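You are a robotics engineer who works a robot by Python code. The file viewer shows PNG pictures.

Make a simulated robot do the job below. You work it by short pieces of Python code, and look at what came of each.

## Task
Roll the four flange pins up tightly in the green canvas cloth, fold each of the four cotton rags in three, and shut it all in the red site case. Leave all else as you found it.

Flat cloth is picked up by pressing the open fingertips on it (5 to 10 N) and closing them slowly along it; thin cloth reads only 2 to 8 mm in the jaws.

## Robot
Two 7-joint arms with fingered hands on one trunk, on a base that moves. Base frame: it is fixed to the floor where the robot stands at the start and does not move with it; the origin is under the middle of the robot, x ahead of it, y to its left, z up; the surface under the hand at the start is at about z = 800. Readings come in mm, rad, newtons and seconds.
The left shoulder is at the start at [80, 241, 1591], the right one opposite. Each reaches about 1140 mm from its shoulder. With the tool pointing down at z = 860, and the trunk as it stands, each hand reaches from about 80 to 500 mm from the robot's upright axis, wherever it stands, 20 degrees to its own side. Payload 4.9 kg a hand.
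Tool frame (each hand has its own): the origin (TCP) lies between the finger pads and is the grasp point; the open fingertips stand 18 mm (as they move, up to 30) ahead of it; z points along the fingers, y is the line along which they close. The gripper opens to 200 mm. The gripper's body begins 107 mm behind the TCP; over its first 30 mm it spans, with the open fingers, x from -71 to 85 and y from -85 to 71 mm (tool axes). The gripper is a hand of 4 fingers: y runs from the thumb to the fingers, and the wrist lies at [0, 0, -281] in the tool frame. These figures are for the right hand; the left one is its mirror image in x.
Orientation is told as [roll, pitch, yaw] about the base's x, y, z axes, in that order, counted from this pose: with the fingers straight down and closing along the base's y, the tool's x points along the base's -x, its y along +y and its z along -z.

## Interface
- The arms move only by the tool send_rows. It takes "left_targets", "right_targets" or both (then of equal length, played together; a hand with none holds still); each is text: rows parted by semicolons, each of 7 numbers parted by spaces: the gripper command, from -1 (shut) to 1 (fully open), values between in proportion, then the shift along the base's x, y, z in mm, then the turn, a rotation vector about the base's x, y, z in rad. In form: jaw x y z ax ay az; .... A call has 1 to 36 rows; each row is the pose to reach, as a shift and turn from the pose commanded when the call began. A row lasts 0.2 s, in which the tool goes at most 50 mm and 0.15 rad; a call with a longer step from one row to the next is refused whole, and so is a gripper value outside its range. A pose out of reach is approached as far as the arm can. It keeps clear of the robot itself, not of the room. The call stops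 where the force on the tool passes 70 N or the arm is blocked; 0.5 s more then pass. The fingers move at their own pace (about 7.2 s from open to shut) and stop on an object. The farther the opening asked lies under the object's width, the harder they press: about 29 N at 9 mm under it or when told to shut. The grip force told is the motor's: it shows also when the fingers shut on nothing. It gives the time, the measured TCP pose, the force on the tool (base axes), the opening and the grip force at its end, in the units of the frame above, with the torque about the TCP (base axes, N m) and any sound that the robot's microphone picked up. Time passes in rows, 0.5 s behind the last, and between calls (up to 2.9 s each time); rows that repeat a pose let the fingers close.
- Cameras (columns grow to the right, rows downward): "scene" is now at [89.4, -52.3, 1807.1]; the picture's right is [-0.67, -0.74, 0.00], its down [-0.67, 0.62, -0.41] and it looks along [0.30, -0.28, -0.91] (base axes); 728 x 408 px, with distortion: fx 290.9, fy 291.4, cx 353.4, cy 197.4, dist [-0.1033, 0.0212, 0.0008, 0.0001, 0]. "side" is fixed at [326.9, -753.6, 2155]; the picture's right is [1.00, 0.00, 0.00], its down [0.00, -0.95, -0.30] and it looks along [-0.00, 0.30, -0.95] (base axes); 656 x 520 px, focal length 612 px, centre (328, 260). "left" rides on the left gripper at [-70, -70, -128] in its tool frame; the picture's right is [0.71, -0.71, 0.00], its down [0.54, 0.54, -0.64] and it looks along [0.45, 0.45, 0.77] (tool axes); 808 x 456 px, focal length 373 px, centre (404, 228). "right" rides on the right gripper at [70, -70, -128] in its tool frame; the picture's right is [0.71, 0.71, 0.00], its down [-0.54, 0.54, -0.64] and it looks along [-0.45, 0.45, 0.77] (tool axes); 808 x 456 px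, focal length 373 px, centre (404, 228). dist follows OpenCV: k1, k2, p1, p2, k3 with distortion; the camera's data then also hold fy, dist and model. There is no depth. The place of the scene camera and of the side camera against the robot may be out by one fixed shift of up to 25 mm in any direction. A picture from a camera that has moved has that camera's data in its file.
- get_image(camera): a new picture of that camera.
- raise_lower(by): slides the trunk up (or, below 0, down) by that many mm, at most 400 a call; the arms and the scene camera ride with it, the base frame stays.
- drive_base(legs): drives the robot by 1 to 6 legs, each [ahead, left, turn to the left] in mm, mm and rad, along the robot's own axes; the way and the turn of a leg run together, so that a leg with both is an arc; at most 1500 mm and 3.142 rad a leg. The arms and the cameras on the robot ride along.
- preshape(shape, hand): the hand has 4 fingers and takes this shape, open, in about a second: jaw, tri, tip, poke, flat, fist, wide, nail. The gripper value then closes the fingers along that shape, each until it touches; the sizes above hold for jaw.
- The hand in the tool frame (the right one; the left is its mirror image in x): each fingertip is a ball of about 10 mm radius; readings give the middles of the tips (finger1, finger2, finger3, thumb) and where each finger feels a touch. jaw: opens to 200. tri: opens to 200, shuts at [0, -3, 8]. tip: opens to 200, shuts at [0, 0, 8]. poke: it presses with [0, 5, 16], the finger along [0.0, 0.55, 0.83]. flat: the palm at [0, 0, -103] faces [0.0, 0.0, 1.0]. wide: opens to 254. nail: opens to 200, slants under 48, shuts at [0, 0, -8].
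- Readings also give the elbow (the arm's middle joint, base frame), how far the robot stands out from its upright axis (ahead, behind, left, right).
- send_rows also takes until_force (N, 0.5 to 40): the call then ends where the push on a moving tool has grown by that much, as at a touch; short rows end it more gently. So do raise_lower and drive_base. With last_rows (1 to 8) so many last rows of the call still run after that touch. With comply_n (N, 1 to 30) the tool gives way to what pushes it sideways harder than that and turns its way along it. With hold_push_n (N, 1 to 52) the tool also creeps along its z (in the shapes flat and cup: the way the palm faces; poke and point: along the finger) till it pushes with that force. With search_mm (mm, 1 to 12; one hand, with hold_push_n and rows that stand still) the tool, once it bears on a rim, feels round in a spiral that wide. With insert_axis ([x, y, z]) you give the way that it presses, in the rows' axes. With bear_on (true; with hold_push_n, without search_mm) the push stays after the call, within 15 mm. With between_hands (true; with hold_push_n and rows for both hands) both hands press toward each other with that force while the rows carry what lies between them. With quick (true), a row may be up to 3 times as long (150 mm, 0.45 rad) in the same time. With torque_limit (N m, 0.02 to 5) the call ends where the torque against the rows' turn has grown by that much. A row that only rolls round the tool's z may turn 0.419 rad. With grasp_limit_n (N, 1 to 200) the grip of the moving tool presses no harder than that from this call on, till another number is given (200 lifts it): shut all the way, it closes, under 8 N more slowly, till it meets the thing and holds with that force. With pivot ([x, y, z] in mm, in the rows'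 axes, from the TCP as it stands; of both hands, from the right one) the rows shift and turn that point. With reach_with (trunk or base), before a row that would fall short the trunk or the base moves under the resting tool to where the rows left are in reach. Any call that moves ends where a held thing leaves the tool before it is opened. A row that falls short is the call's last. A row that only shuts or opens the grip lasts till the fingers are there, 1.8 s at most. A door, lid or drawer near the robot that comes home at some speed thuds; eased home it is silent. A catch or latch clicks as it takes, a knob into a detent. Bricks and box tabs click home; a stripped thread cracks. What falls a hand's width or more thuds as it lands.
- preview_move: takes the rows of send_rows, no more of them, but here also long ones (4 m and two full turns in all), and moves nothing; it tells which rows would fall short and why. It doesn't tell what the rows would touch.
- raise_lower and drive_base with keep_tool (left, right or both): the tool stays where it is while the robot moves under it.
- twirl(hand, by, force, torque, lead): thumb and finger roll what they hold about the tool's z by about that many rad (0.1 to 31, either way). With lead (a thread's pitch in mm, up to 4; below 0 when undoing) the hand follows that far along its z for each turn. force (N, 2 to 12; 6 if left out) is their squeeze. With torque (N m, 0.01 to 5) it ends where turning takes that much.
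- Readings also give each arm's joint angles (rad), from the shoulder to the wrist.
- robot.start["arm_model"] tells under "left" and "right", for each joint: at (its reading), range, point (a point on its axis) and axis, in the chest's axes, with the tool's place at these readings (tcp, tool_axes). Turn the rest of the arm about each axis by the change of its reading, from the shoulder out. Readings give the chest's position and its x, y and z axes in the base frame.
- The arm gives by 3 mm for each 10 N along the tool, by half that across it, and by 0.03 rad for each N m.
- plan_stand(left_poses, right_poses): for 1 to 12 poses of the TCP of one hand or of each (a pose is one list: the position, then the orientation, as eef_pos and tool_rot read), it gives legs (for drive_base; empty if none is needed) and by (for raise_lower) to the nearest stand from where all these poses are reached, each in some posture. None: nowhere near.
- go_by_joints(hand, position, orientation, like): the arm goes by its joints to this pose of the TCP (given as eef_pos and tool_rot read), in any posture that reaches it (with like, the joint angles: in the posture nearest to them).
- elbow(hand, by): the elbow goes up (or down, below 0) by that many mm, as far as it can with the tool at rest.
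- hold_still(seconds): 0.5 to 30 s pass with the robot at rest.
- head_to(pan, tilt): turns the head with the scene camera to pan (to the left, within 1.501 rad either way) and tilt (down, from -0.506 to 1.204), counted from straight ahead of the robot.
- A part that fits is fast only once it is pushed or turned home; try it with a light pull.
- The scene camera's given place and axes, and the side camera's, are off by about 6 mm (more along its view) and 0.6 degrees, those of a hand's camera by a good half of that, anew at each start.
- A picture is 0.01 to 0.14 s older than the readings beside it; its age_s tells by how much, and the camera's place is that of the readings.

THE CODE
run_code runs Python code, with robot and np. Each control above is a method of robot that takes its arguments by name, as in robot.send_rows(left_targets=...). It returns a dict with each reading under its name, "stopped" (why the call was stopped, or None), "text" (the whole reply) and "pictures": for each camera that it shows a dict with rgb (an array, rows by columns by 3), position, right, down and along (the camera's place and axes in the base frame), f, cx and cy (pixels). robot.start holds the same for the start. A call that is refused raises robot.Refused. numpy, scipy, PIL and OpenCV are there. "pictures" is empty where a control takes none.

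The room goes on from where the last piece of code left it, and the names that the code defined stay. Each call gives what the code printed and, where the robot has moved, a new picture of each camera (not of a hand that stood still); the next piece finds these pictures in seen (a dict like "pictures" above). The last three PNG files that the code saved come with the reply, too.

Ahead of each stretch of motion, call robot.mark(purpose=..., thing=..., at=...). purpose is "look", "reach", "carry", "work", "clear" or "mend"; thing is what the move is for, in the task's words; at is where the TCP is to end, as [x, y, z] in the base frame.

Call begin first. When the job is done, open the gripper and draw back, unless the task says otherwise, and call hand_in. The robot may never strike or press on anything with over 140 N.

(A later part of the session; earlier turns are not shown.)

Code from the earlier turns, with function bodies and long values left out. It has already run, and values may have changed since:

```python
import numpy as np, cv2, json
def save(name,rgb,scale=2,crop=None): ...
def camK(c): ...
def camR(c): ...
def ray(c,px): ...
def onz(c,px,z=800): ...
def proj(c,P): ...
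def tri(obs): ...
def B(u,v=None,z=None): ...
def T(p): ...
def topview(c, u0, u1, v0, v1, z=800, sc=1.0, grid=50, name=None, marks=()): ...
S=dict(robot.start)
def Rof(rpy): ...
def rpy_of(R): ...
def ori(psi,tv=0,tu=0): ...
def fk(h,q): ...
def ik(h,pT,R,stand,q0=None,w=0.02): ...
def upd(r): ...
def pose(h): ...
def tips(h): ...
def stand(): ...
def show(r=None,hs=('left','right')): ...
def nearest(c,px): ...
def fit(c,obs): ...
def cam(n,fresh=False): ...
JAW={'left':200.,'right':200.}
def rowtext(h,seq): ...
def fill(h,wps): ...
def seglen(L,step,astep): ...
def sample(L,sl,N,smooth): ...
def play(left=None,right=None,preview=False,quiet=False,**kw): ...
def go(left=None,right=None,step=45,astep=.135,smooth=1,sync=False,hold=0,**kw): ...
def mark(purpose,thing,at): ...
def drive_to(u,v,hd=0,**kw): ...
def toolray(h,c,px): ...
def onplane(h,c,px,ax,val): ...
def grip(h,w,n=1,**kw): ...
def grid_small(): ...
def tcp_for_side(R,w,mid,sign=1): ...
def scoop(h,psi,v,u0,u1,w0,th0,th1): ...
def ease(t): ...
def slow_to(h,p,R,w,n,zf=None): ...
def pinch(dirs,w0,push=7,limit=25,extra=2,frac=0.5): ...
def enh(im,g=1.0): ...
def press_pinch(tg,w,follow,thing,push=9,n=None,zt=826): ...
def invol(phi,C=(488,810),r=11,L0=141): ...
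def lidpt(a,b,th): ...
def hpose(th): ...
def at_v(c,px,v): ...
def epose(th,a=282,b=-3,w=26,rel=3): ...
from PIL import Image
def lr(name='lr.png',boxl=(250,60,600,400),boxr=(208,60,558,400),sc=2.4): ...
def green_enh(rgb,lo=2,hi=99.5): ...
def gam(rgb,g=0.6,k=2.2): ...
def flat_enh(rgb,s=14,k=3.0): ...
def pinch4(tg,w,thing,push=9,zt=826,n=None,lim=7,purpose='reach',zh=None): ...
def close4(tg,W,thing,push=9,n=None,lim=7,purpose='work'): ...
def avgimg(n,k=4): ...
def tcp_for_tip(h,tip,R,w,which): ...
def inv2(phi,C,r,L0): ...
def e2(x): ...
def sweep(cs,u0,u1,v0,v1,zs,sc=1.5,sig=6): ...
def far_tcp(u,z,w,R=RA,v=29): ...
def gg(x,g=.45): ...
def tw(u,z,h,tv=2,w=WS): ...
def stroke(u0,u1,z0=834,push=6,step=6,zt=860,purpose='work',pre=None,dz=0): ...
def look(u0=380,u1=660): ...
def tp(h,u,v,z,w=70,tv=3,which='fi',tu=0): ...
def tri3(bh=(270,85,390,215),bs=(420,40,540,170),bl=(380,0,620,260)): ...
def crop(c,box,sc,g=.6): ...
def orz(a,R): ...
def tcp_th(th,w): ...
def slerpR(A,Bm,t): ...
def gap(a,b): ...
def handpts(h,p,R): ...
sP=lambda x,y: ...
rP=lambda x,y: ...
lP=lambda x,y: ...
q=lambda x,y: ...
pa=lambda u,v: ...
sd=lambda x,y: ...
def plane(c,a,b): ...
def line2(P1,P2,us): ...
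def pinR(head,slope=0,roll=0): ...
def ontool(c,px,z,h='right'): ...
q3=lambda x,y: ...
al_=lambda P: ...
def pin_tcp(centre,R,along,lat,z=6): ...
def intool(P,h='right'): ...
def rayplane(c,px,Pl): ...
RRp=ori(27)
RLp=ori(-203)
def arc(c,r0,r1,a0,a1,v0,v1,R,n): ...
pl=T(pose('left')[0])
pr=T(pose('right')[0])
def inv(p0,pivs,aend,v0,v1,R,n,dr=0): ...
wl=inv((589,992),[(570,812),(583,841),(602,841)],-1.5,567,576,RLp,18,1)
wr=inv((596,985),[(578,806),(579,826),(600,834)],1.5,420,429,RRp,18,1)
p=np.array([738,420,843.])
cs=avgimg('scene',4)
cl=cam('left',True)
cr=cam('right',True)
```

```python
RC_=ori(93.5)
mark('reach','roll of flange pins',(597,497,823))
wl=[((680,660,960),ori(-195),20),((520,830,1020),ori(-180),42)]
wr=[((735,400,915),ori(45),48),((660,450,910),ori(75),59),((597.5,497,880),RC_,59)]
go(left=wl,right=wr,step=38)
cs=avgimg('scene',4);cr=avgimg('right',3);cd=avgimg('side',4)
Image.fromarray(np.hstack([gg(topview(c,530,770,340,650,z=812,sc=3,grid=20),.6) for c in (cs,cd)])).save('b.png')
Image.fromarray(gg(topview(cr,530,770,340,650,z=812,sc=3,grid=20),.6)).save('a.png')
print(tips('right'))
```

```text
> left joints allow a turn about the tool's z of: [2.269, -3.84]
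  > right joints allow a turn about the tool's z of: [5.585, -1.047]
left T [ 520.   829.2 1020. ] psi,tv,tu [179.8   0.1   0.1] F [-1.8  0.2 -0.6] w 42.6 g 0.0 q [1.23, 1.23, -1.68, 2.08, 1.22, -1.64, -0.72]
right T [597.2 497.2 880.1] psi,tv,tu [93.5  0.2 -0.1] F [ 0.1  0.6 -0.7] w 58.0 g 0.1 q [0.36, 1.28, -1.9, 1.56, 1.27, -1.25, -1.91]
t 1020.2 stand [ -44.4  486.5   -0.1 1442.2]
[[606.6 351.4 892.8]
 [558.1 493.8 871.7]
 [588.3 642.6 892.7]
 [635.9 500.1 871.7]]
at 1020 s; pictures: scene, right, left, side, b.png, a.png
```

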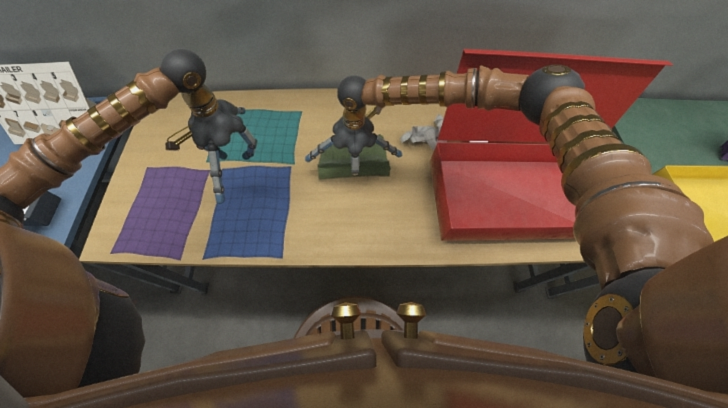

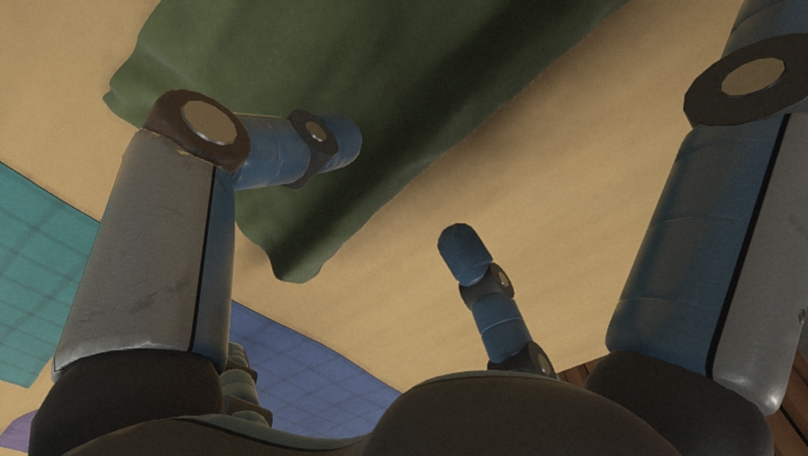

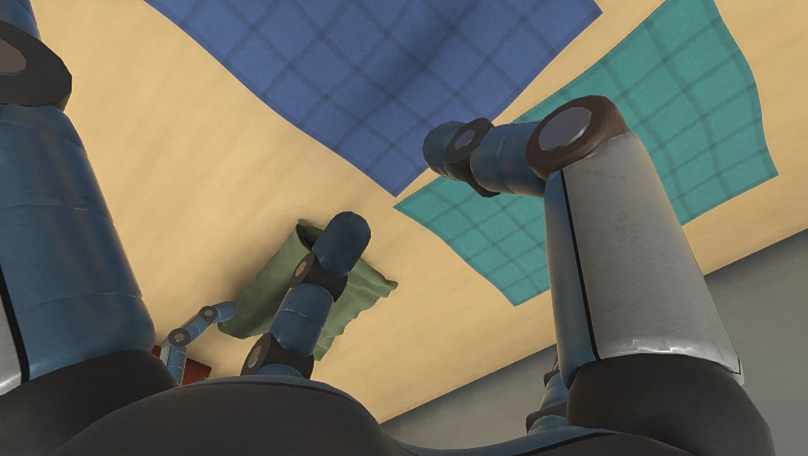

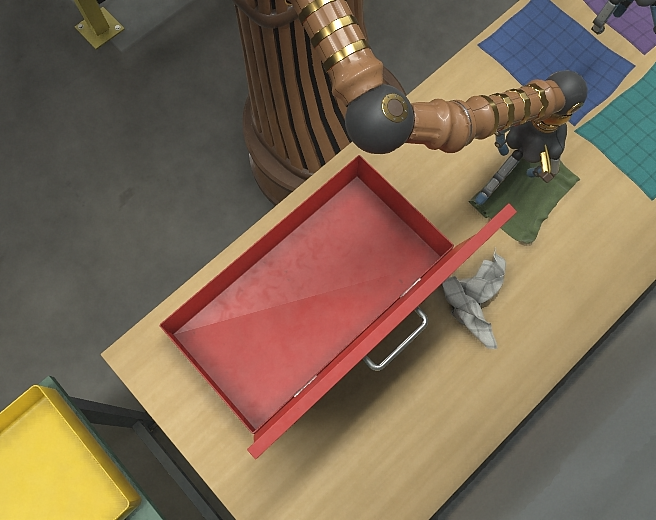

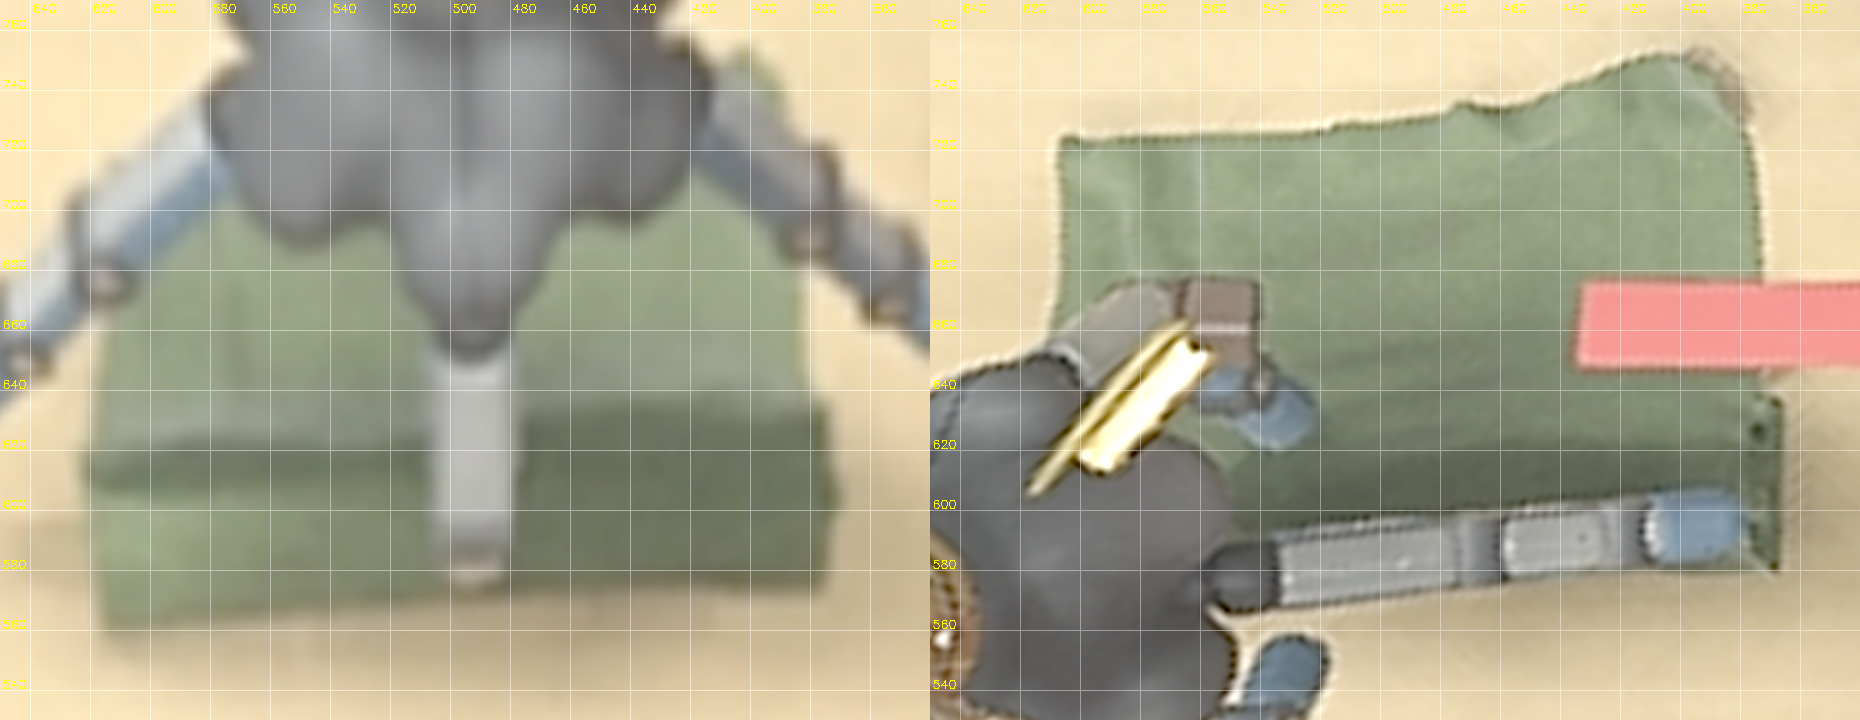

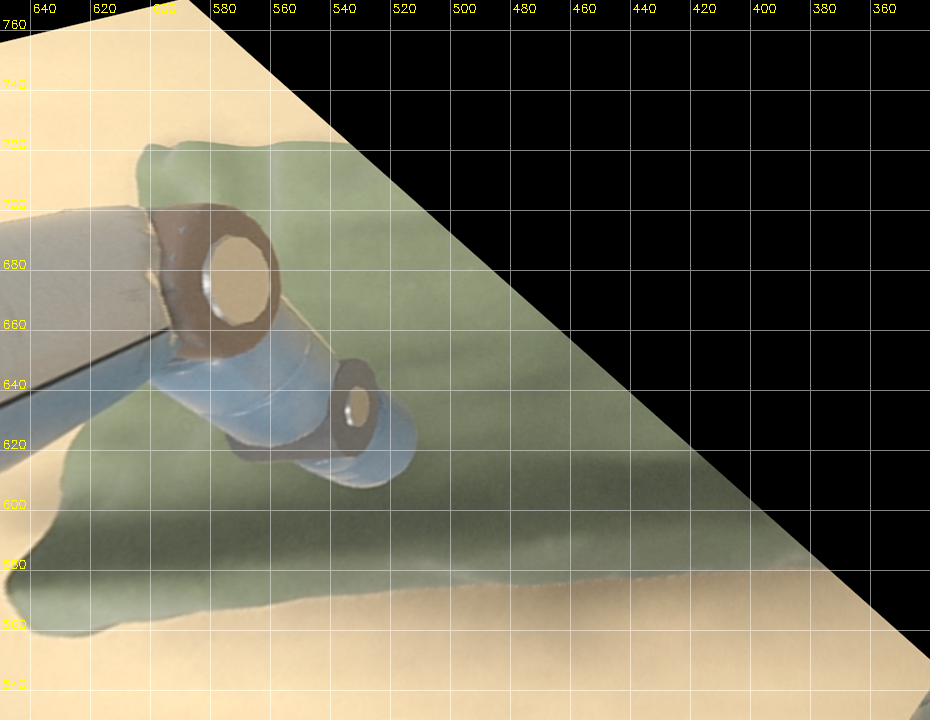

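```python
RC_=ori(94)
go(right=[((602,497,858),RC_,61)],step=20,smooth=0,quiet=True)
go(right=[((602,497,822),RC_,61)],step=5,smooth=0,until_force=10)
print(S['right_fingertips'])
cr=cam('right',True);cl=cam('left',True)
Image.fromarray(np.hstack([crop(cr,(200,20,620,380),2.6,.7),crop(cl,(200,200,420,380),5.2,.7)[:, :800]])).save('a.png')
```

```text
> right joints allow a turn about the tool's z of: [5.585, -1.047]
right T [601.5 497.4 821.7] psi,tv,tu [94.  -0.1  0.3] F [0.9 0.2 0.5] w 59.6 g 0.0 q [0.34, 1.2, -1.92, 1.45, 1.22, -1.19, -1.96]
t 1023.0 stand [ -44.4  486.4   -0.1 1442.2]
[[146.1, -0.4, -12.4], [0.1, 40.2, 9.2], [-145.6, 0.1, -12.9], [0.1, -39.6, 8.5]]
at 1023 s; pictures: scene, right, side, a.png
```

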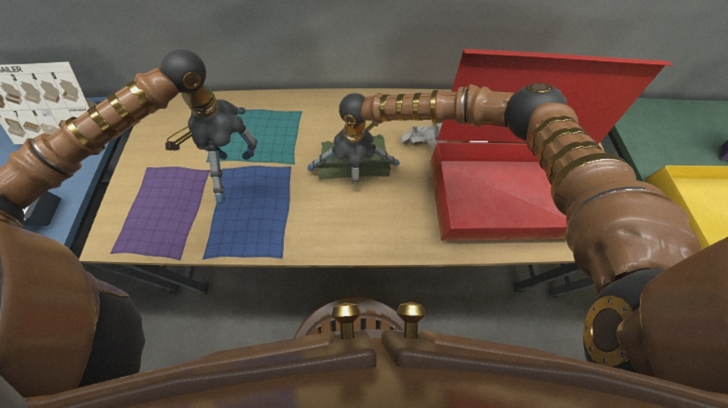

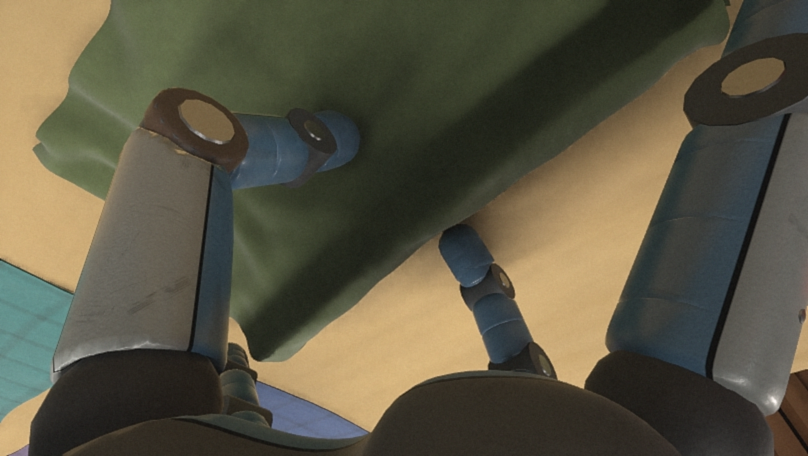

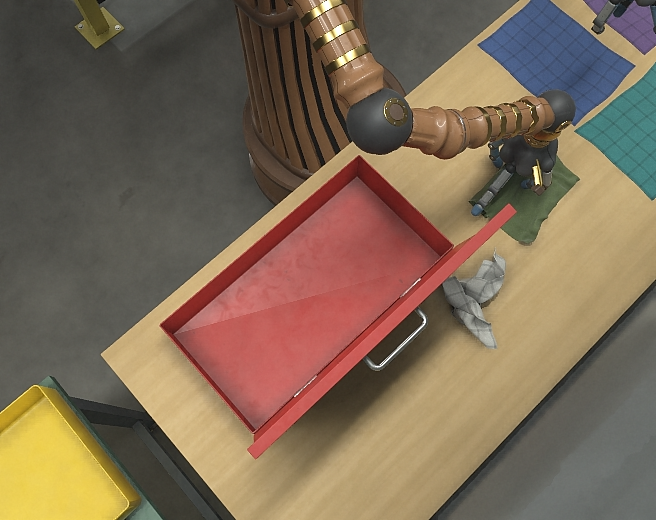

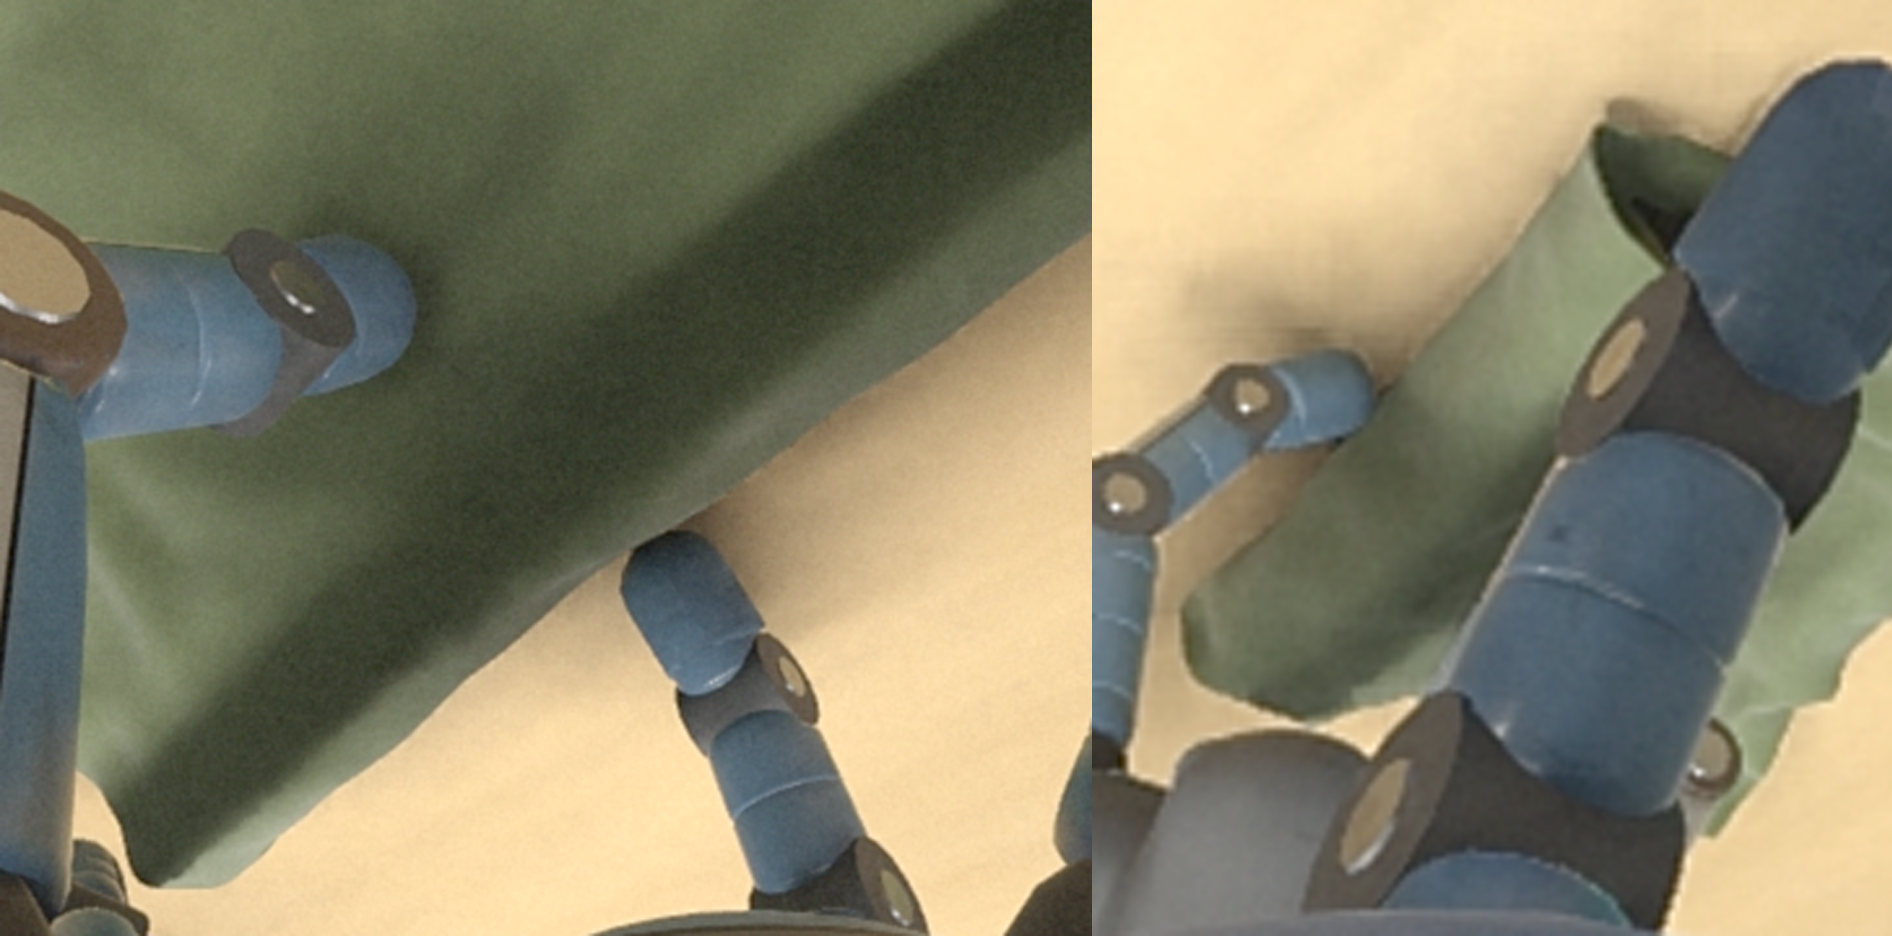

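```python
mark('work','roll of flange pins',(601,497,821))
p=np.array([601.,497.4,821.])
play(right=[(p,RC_,w) for w in (55,50,45,40,37,37,37)],grasp_limit_n=22)
print(S['right_fingertips'],S.get('right_touch'))
cr=cam('right',True);cl=cam('left',True)
Image.fromarray(np.hstack([crop(cr,(200,20,620,380),2.6,.7),crop(cl,(200,200,420,380),5.2,.7)[:, :800]])).save('a.png')
```

```text
> left_mean force: [-1.04, 1.53, -0.6]
  > right_mean force: [0.24, 0.61, 5.72]
  > right joints allow a turn about the tool's z of: [5.585, -1.047]
right T [601.9 497.5 823.8] psi,tv,tu [94.  -0.3  0.3] F [-0.6  0.4  5.7] w 50.2 g 4.8 q [0.34, 1.21, -1.92, 1.45, 1.22, -1.19, -1.96]
t 1025.3 stand [ -44.4  486.4   -0.1 1442.2]
[[137.7, 0.6, -5.9], [-0.8, 31.4, 5.7], [-134.1, -0.2, -3.6], [-0.4, -32.1, 7.3]] [[37.8, -4.0, 16.2], [-4.1, 36.3, 16.5], [-36.4, 3.9, 17.2], [5.8, -36.2, 10.1]]
at 1025 s; pictures: scene, right, side, a.png
```

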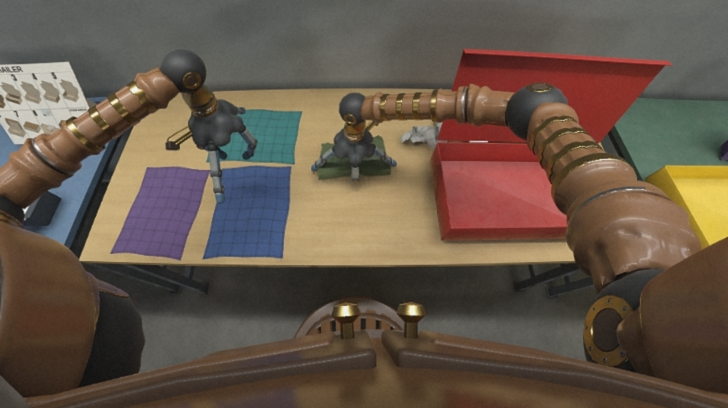

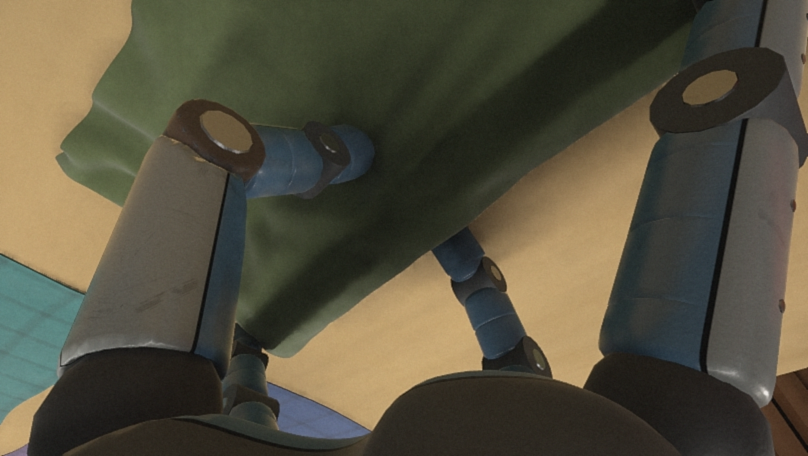

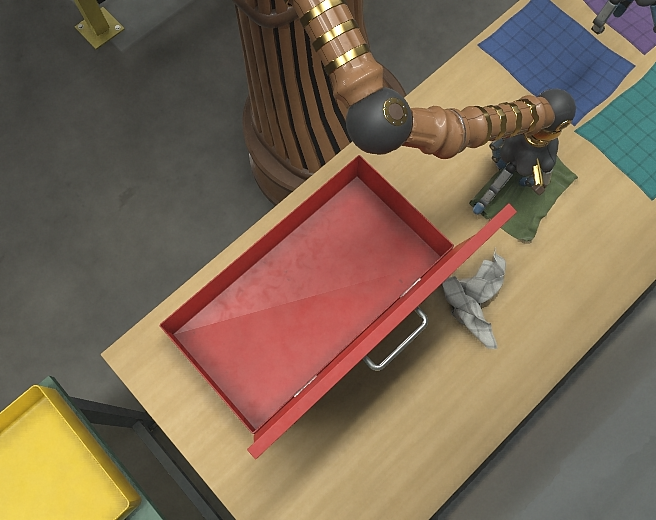

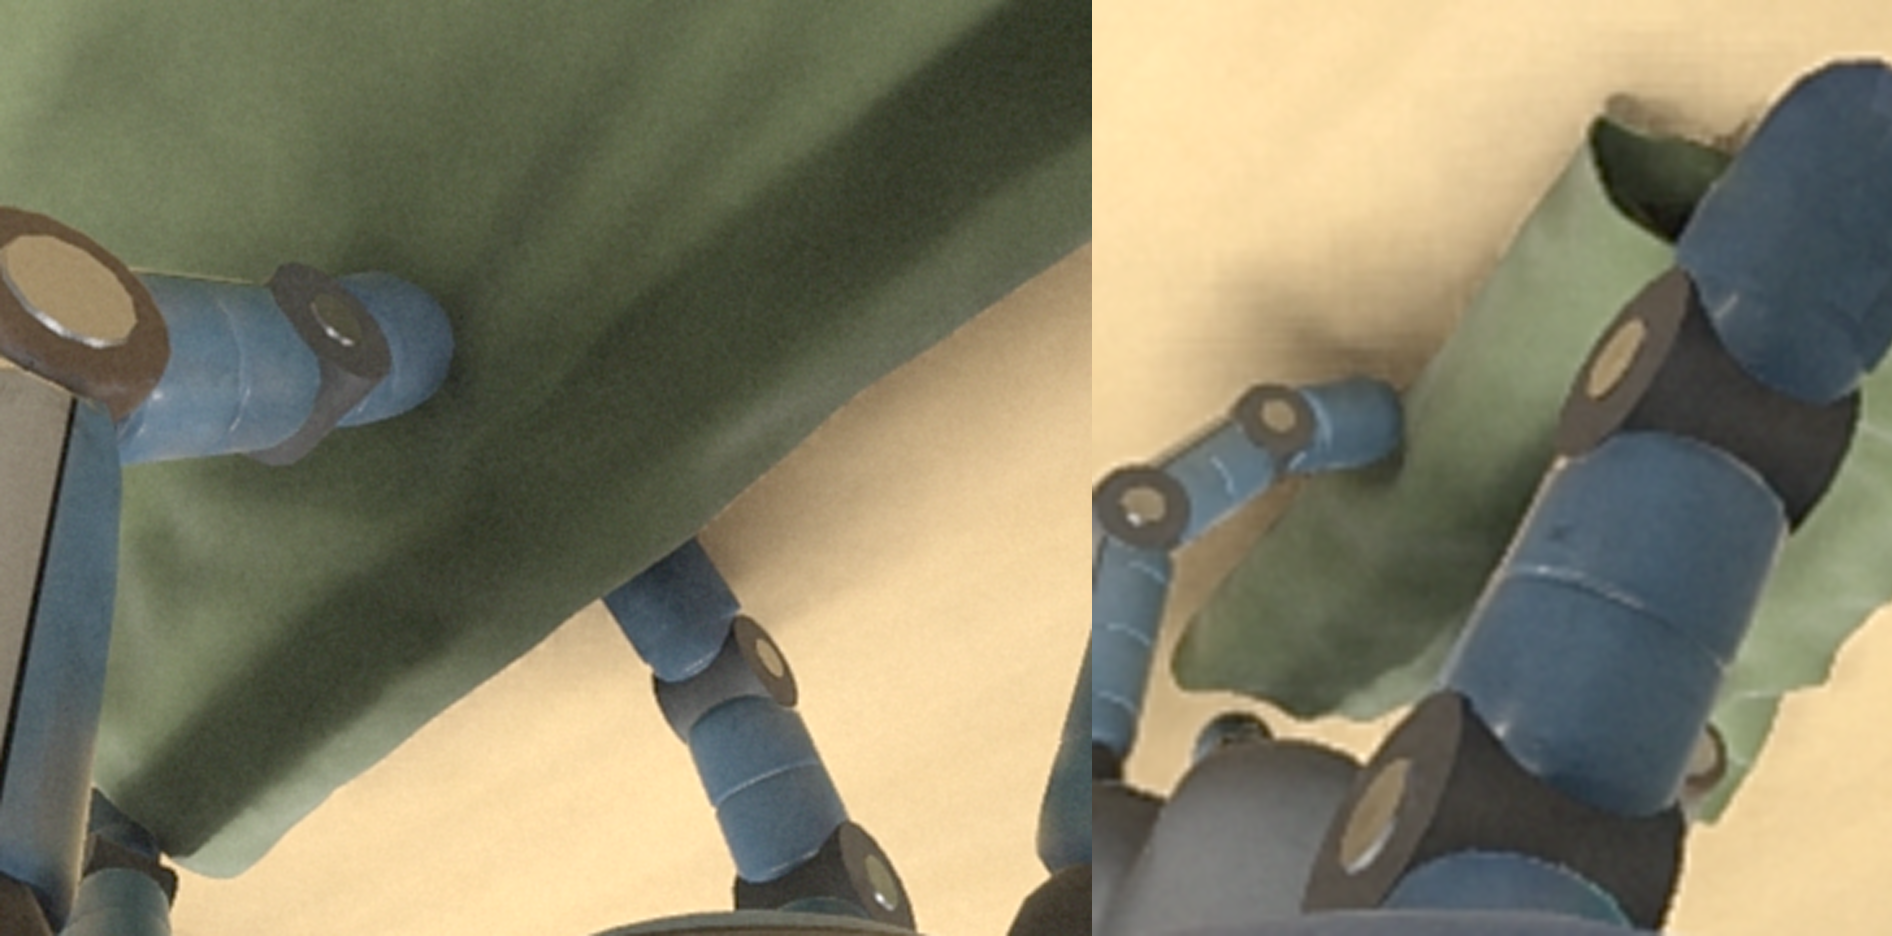

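```python
p=T(pose('right')[0])
play(right=[(p,RC_,46)]*5,hold_push_n=16,grasp_limit_n=22)
print(S['right_fingertips'])
p=T(pose('right')[0])
play(right=[(p,RC_,w) for w in (40,35,30,30,30,30,30,30)],hold_push_n=16,grasp_limit_n=22)
print(S['right_fingertips'],S.get('right_touch'))
cr=cam('right',True);cl=cam('left',True)
Image.fromarray(np.hstack([crop(cr,(200,20,620,380),2.6,.7),crop(cl,(200,200,420,380),5.2,.7)[:, :800]])).save('a.png')
```

```text
> left_mean force: [-1.14, 1.39, -0.54]
  > right_mean force: [-0.01, 0.62, 10.23]
  > right_touch: [-, [-0.9, 24.9, 7.2], -, [-3.0, -34.9, 17.9]]
  > right joints allow a turn about the tool's z of: [5.585, -1.047]
right T [602.2 498.1 818.3] psi,tv,tu [94.5  0.1 -0.2] F [ 0.1 -1.1 12.7] w 51.2 g 11.7 q [0.33, 1.2, -1.92, 1.43, 1.23, -1.19, -1.98]
t 1026.9 stand [ -44.4  486.5   -0.1 1442.3]
[[130.7, 0.2, -0.4], [0.6, 33.0, 7.2], [-136.4, -0.3, -4.2], [0.4, -32.3, 7.3]]
  > left_mean force: [-1.16, 1.37, -0.55]
  > right_mean force: [1.28, 0.4, 15.52]
  > right_touch: [-, [-0.2, 26.0, 7.5], -, -]
  > right joints allow a turn about the tool's z of: [5.585, -1.047]
right T [602.7 498.4 817.7] psi,tv,tu [93.7  0.  -0. ] F [ 0.3  0.9 17.5] w 52.1 g 22.1 q [0.33, 1.2, -1.92, 1.43, 1.22, -1.19, -1.97]
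t 1028.9 stand [ -44.4  486.5   -0.1 1442.3]
[[116.4, -0.6, 6.6], [0.8, 33.5, 7.2], [-116.8, -0.6, 5.8], [0.8, -31.6, 6.0]] [None, [-0.2, 26.0, 7.5], None, None]
at 1030 s; pictures: scene, right, side, a.png
```

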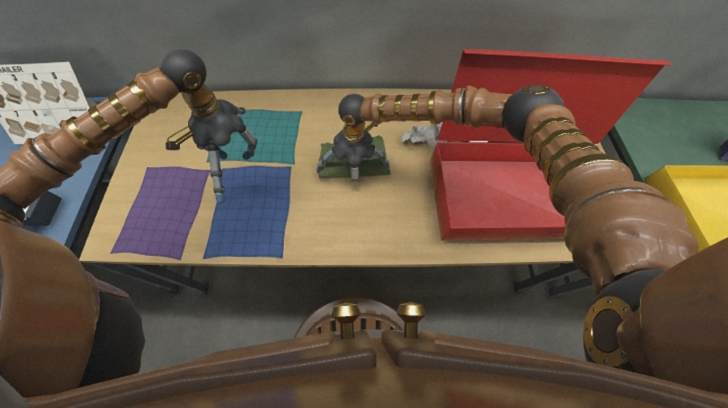

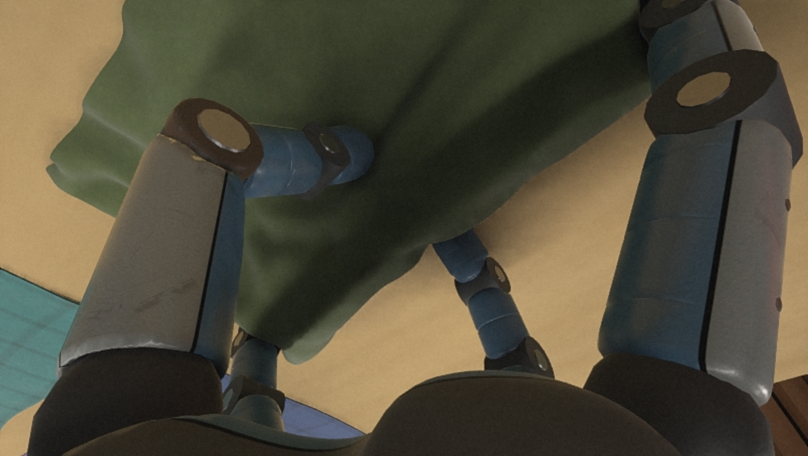

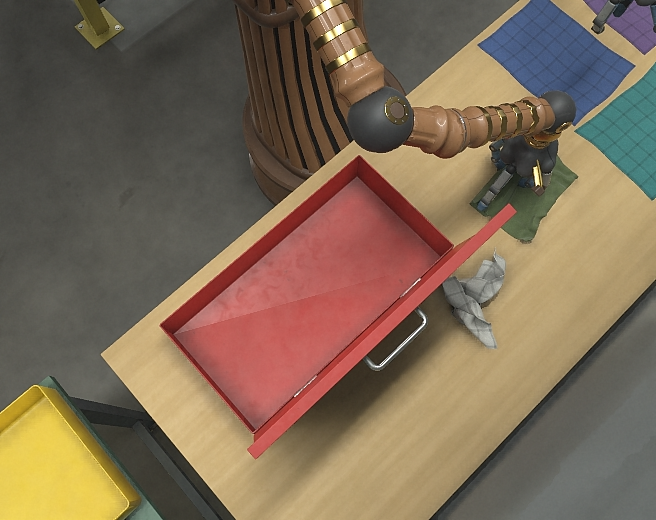

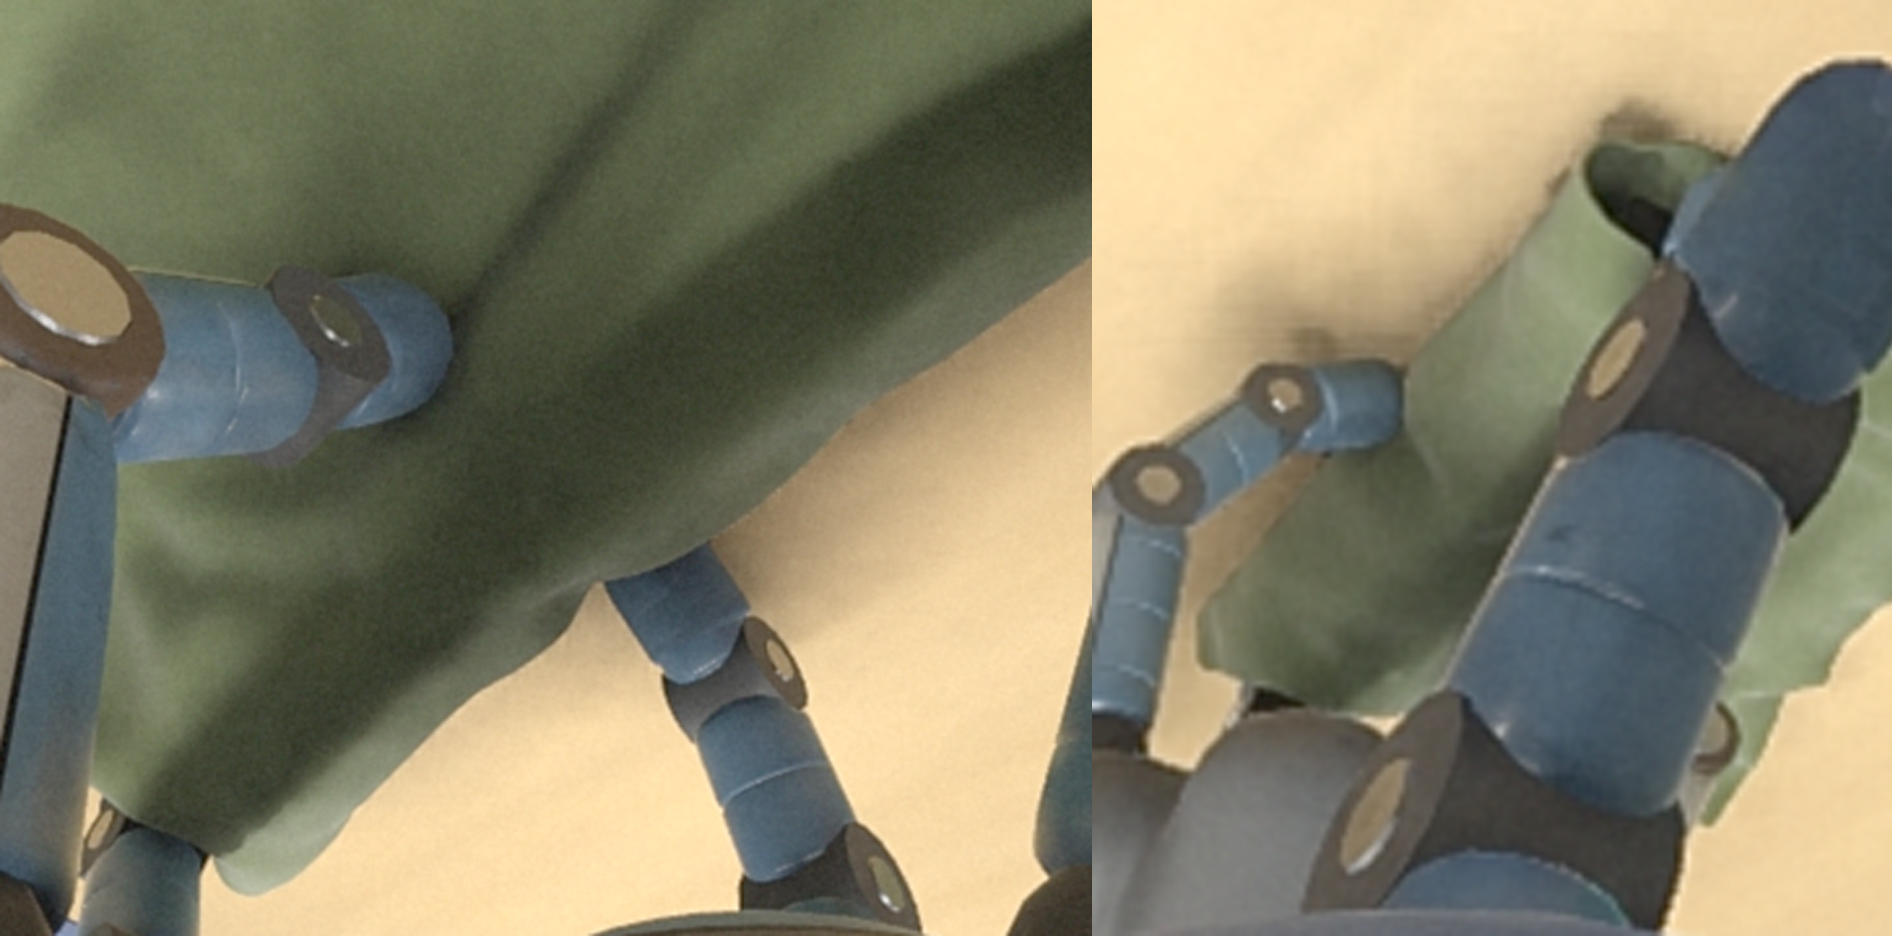

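```python
p=T(pose('right')[0])
mark('carry','roll of flange pins',(448,-64,826))
play(right=[(p+[0,0,z],RC_,30) for z in (3,6,9,12,16,20,25,30,36,42,48,48,48)],grasp_limit_n=25)
print(S['right_fingertips'],S.get('right_touch'),T(np.array(S['right_wrist_torque'])).round(3))
cr=cam('right',True);cl=cam('left',True);cs=avgimg('scene',3)
Image.fromarray(np.hstack([crop(cr,(200,20,620,380),2.6,.7),crop(cl,(200,200,420,380),5.2,.7)[:, :800]])).save('a.png')
Image.fromarray(crop(cs,(295,110,415,200),10,.5)).save('c.png')
```

```text
STOPPED: stopped in row 13 (right hand): the held thing left the tool; the commanded pose is now the measured one
  > left_mean force: [-1.62, 1.49, 0.16]
  > right_mean force: [-0.42, -0.23, -1.36]
  > right joints allow a turn about the tool's z of: [5.585, -1.047]
  > stopped in row 13 (right hand): the held thing left the tool; the commanded pose is now the measured one
right T [601.5 497.8 858.1] psi,tv,tu [94.1  0.  -0. ] F [-0.1 -0.6 -1.6] w 21.0 g 0.1 q [0.36, 1.24, -1.89, 1.51, 1.24, -1.25, -1.95]
t 1033.3 stand [ -44.4  486.4   -0.1 1442.2]
[[141.5, -0.3, -9.6], [-0.6, 21.9, 6.6], [-140.6, 0.1, -8.5], [0.0, -23.7, 8.9]] [None, [-0.2, 26.0, 7.5], None, None] [ 0.  -0.  -0.1]
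at 1033 s; pictures: scene, right, side, a.png, c.png
```

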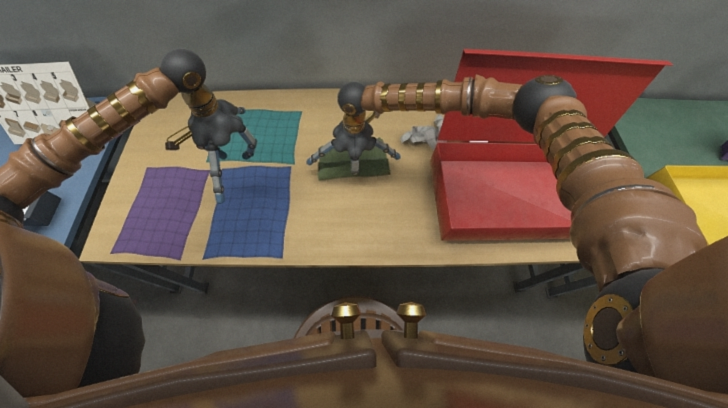

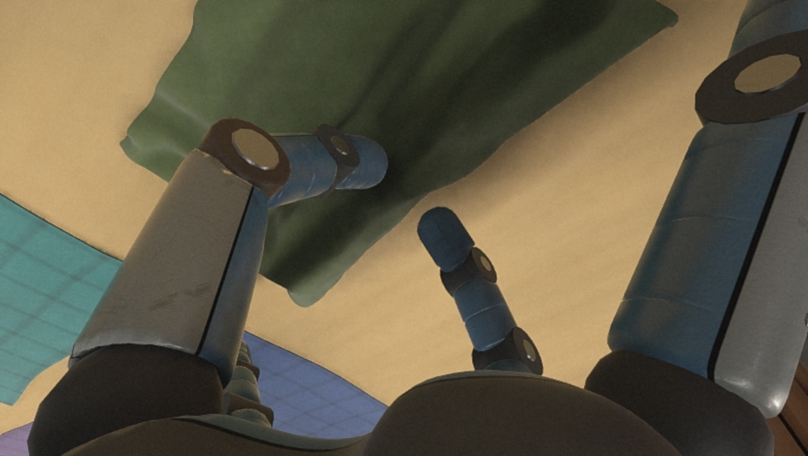

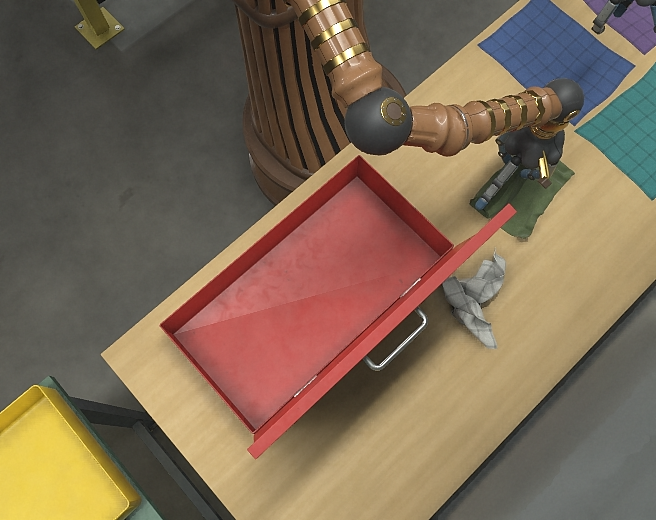

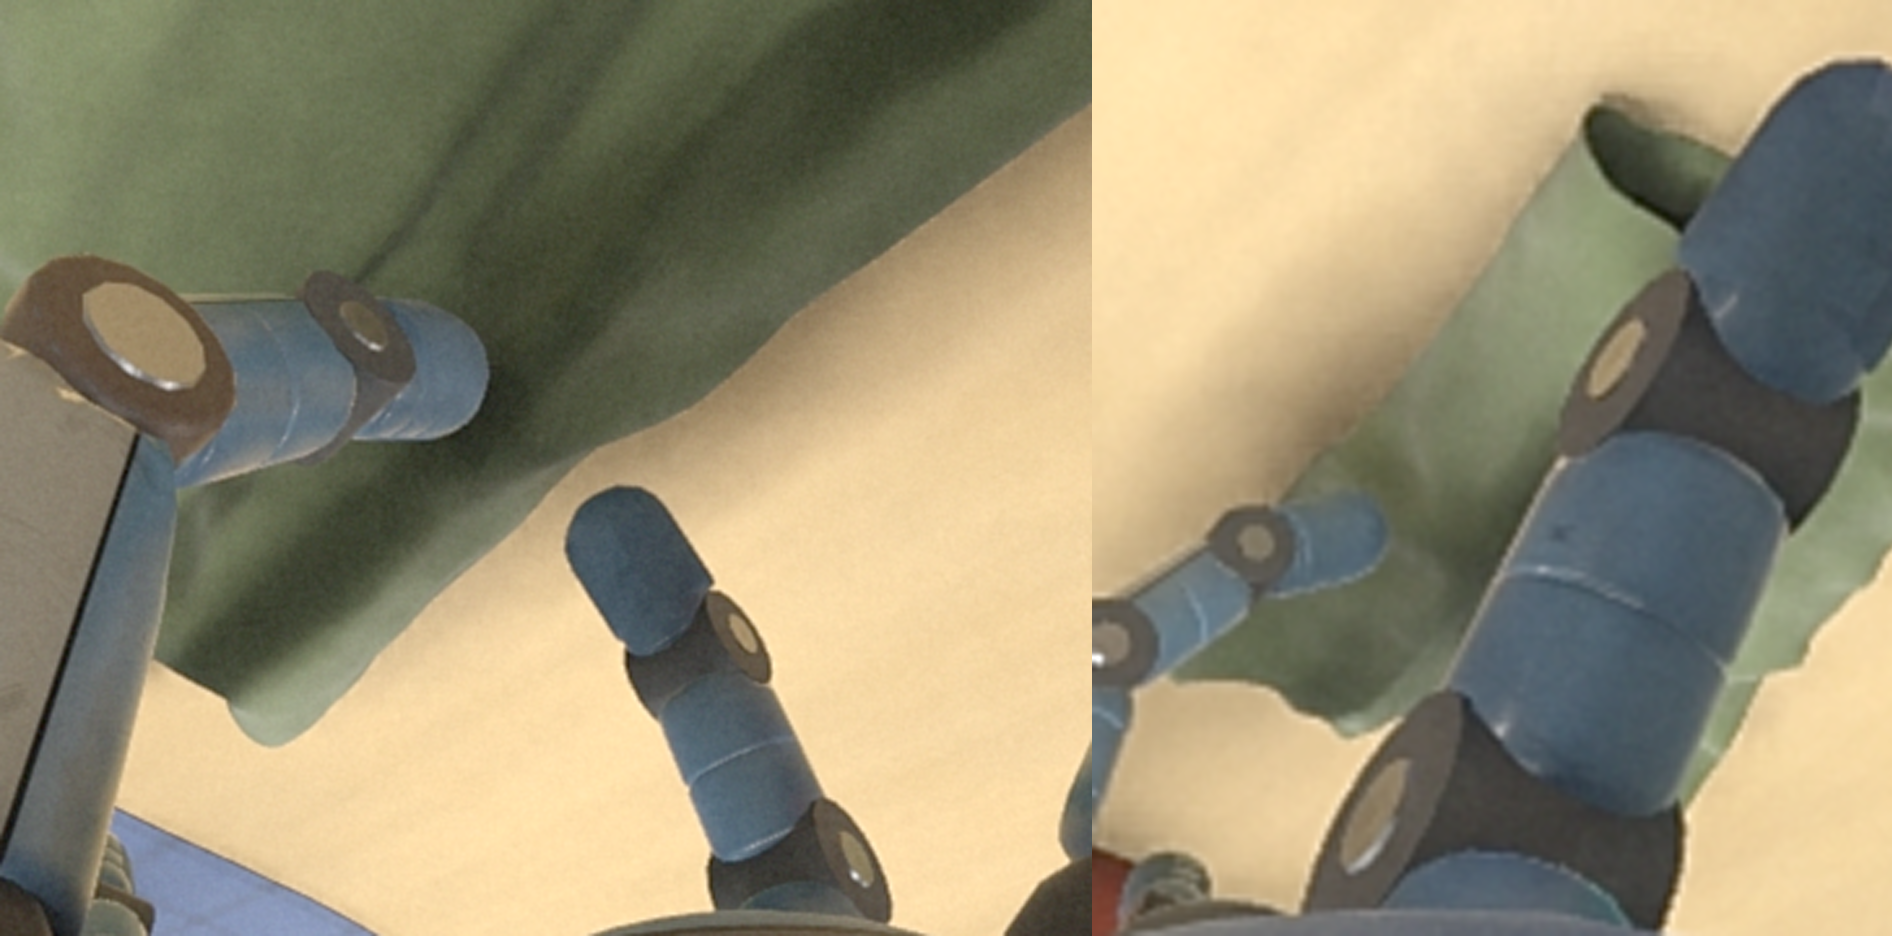

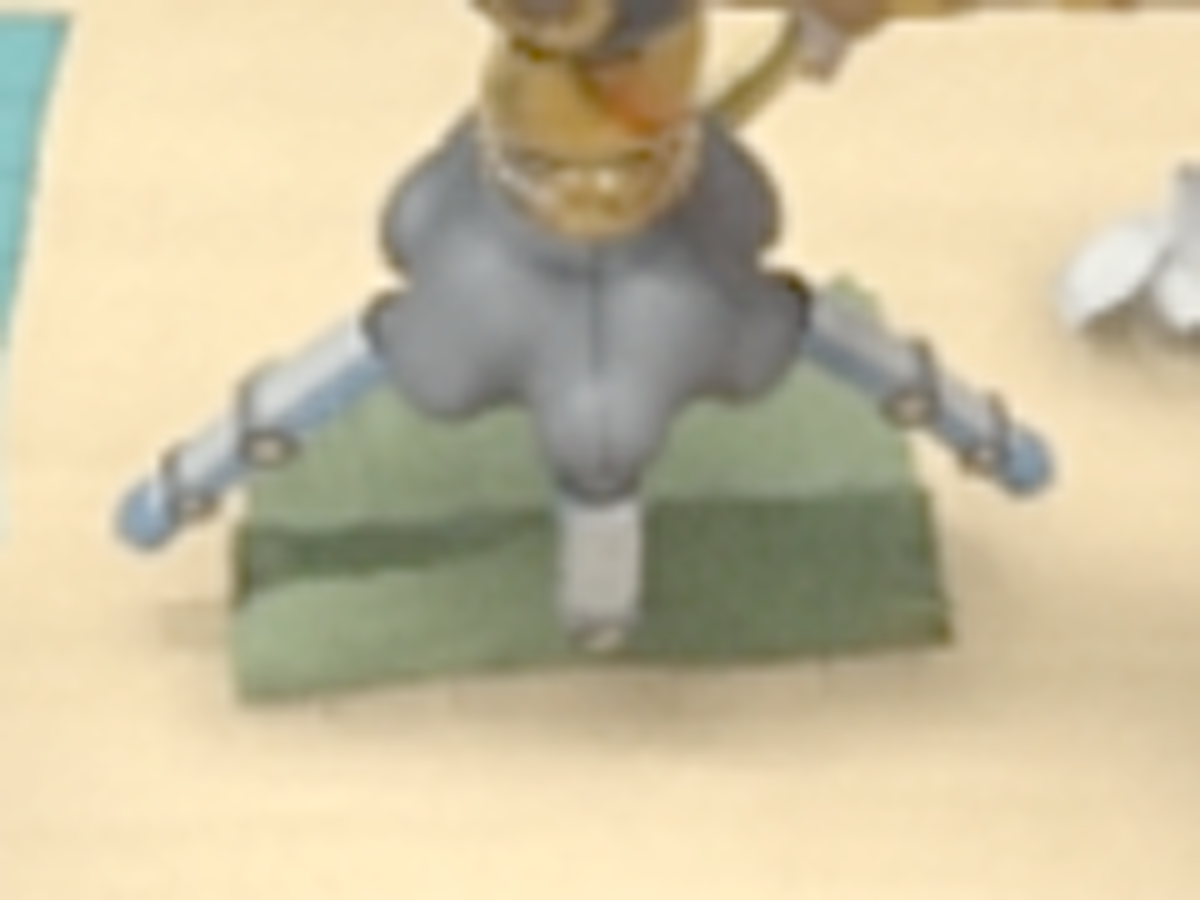

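```python
mark('mend','roll of flange pins',(607,375,900))
RRj=ori(49);RLj=ori(-221)
go(right=[((603,485,915),ori(88),40),((606,400,935),ori(60),60)],quiet=True)
upd(robot.preshape(shape='jaw',hand='right'));JAW['right']=200
upd(robot.preshape(shape='jaw',hand='left'));JAW['left']=200
print(S['right_width'],S['left_width'])
n=19;pr=T(pose('right')[0]);pl=T(pose('left')[0]);sr=[];sl=[]
for i in range(1,n+1):
    t=i/n;s=t*t*(3-2*t);w=max(100,200-5.6*i)
    sr.append((pr+(np.array([607,350,880])-pr)*s,ori(60-11*s),w));sl.append((pl+(np.array([590,640,880])-pl)*[s,s,s**1.5],ori(-180-41*s),w))
play(left=sl,right=sr)
cs=avgimg('scene',5);cd=avgimg('side',5);cl=avgimg('left',4);cr=avgimg('right',4)
Image.fromarray(np.hstack([crop(cl,(250,100,560,400),3,.6),crop(cr,(250,100,560,400),3,.6)])).save('a.png')
Image.fromarray(np.vstack([np.hstack([gg(topview(c,540,760,340,650,z=812,sc=3,grid=20),.6) for c in cc]) for cc in ((cs,cd),(cl,cr))])).save('b.png')
```

```text
199.5 190.9
  > left joints allow a turn about the tool's z of: [1.92, -4.887]
  > right joints allow a turn about the tool's z of: [5.061, -1.745]
left T [589.9 640.2 880.2] psi,tv,tu [139.1   0.1   0.1] F [-1.2 -0.5 -0.1] w 99.5 g 0.1 q [0.76, 1.13, -1.8, 1.72, 1.09, -1.43, -1.23]
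right T [606.8 349.  880. ] psi,tv,tu [49.4  0.1 -0.3] F [-0.3  1.9  0.1] w 100.4 g 0.1 q [0.68, 1.24, -1.88, 1.67, 1.19, -1.32, -1.34]
t 1042.1 stand [ -44.4  486.4   -0.1 1442.3]
at 1042 s; pictures: scene, right, left, side, a.png, b.png
```

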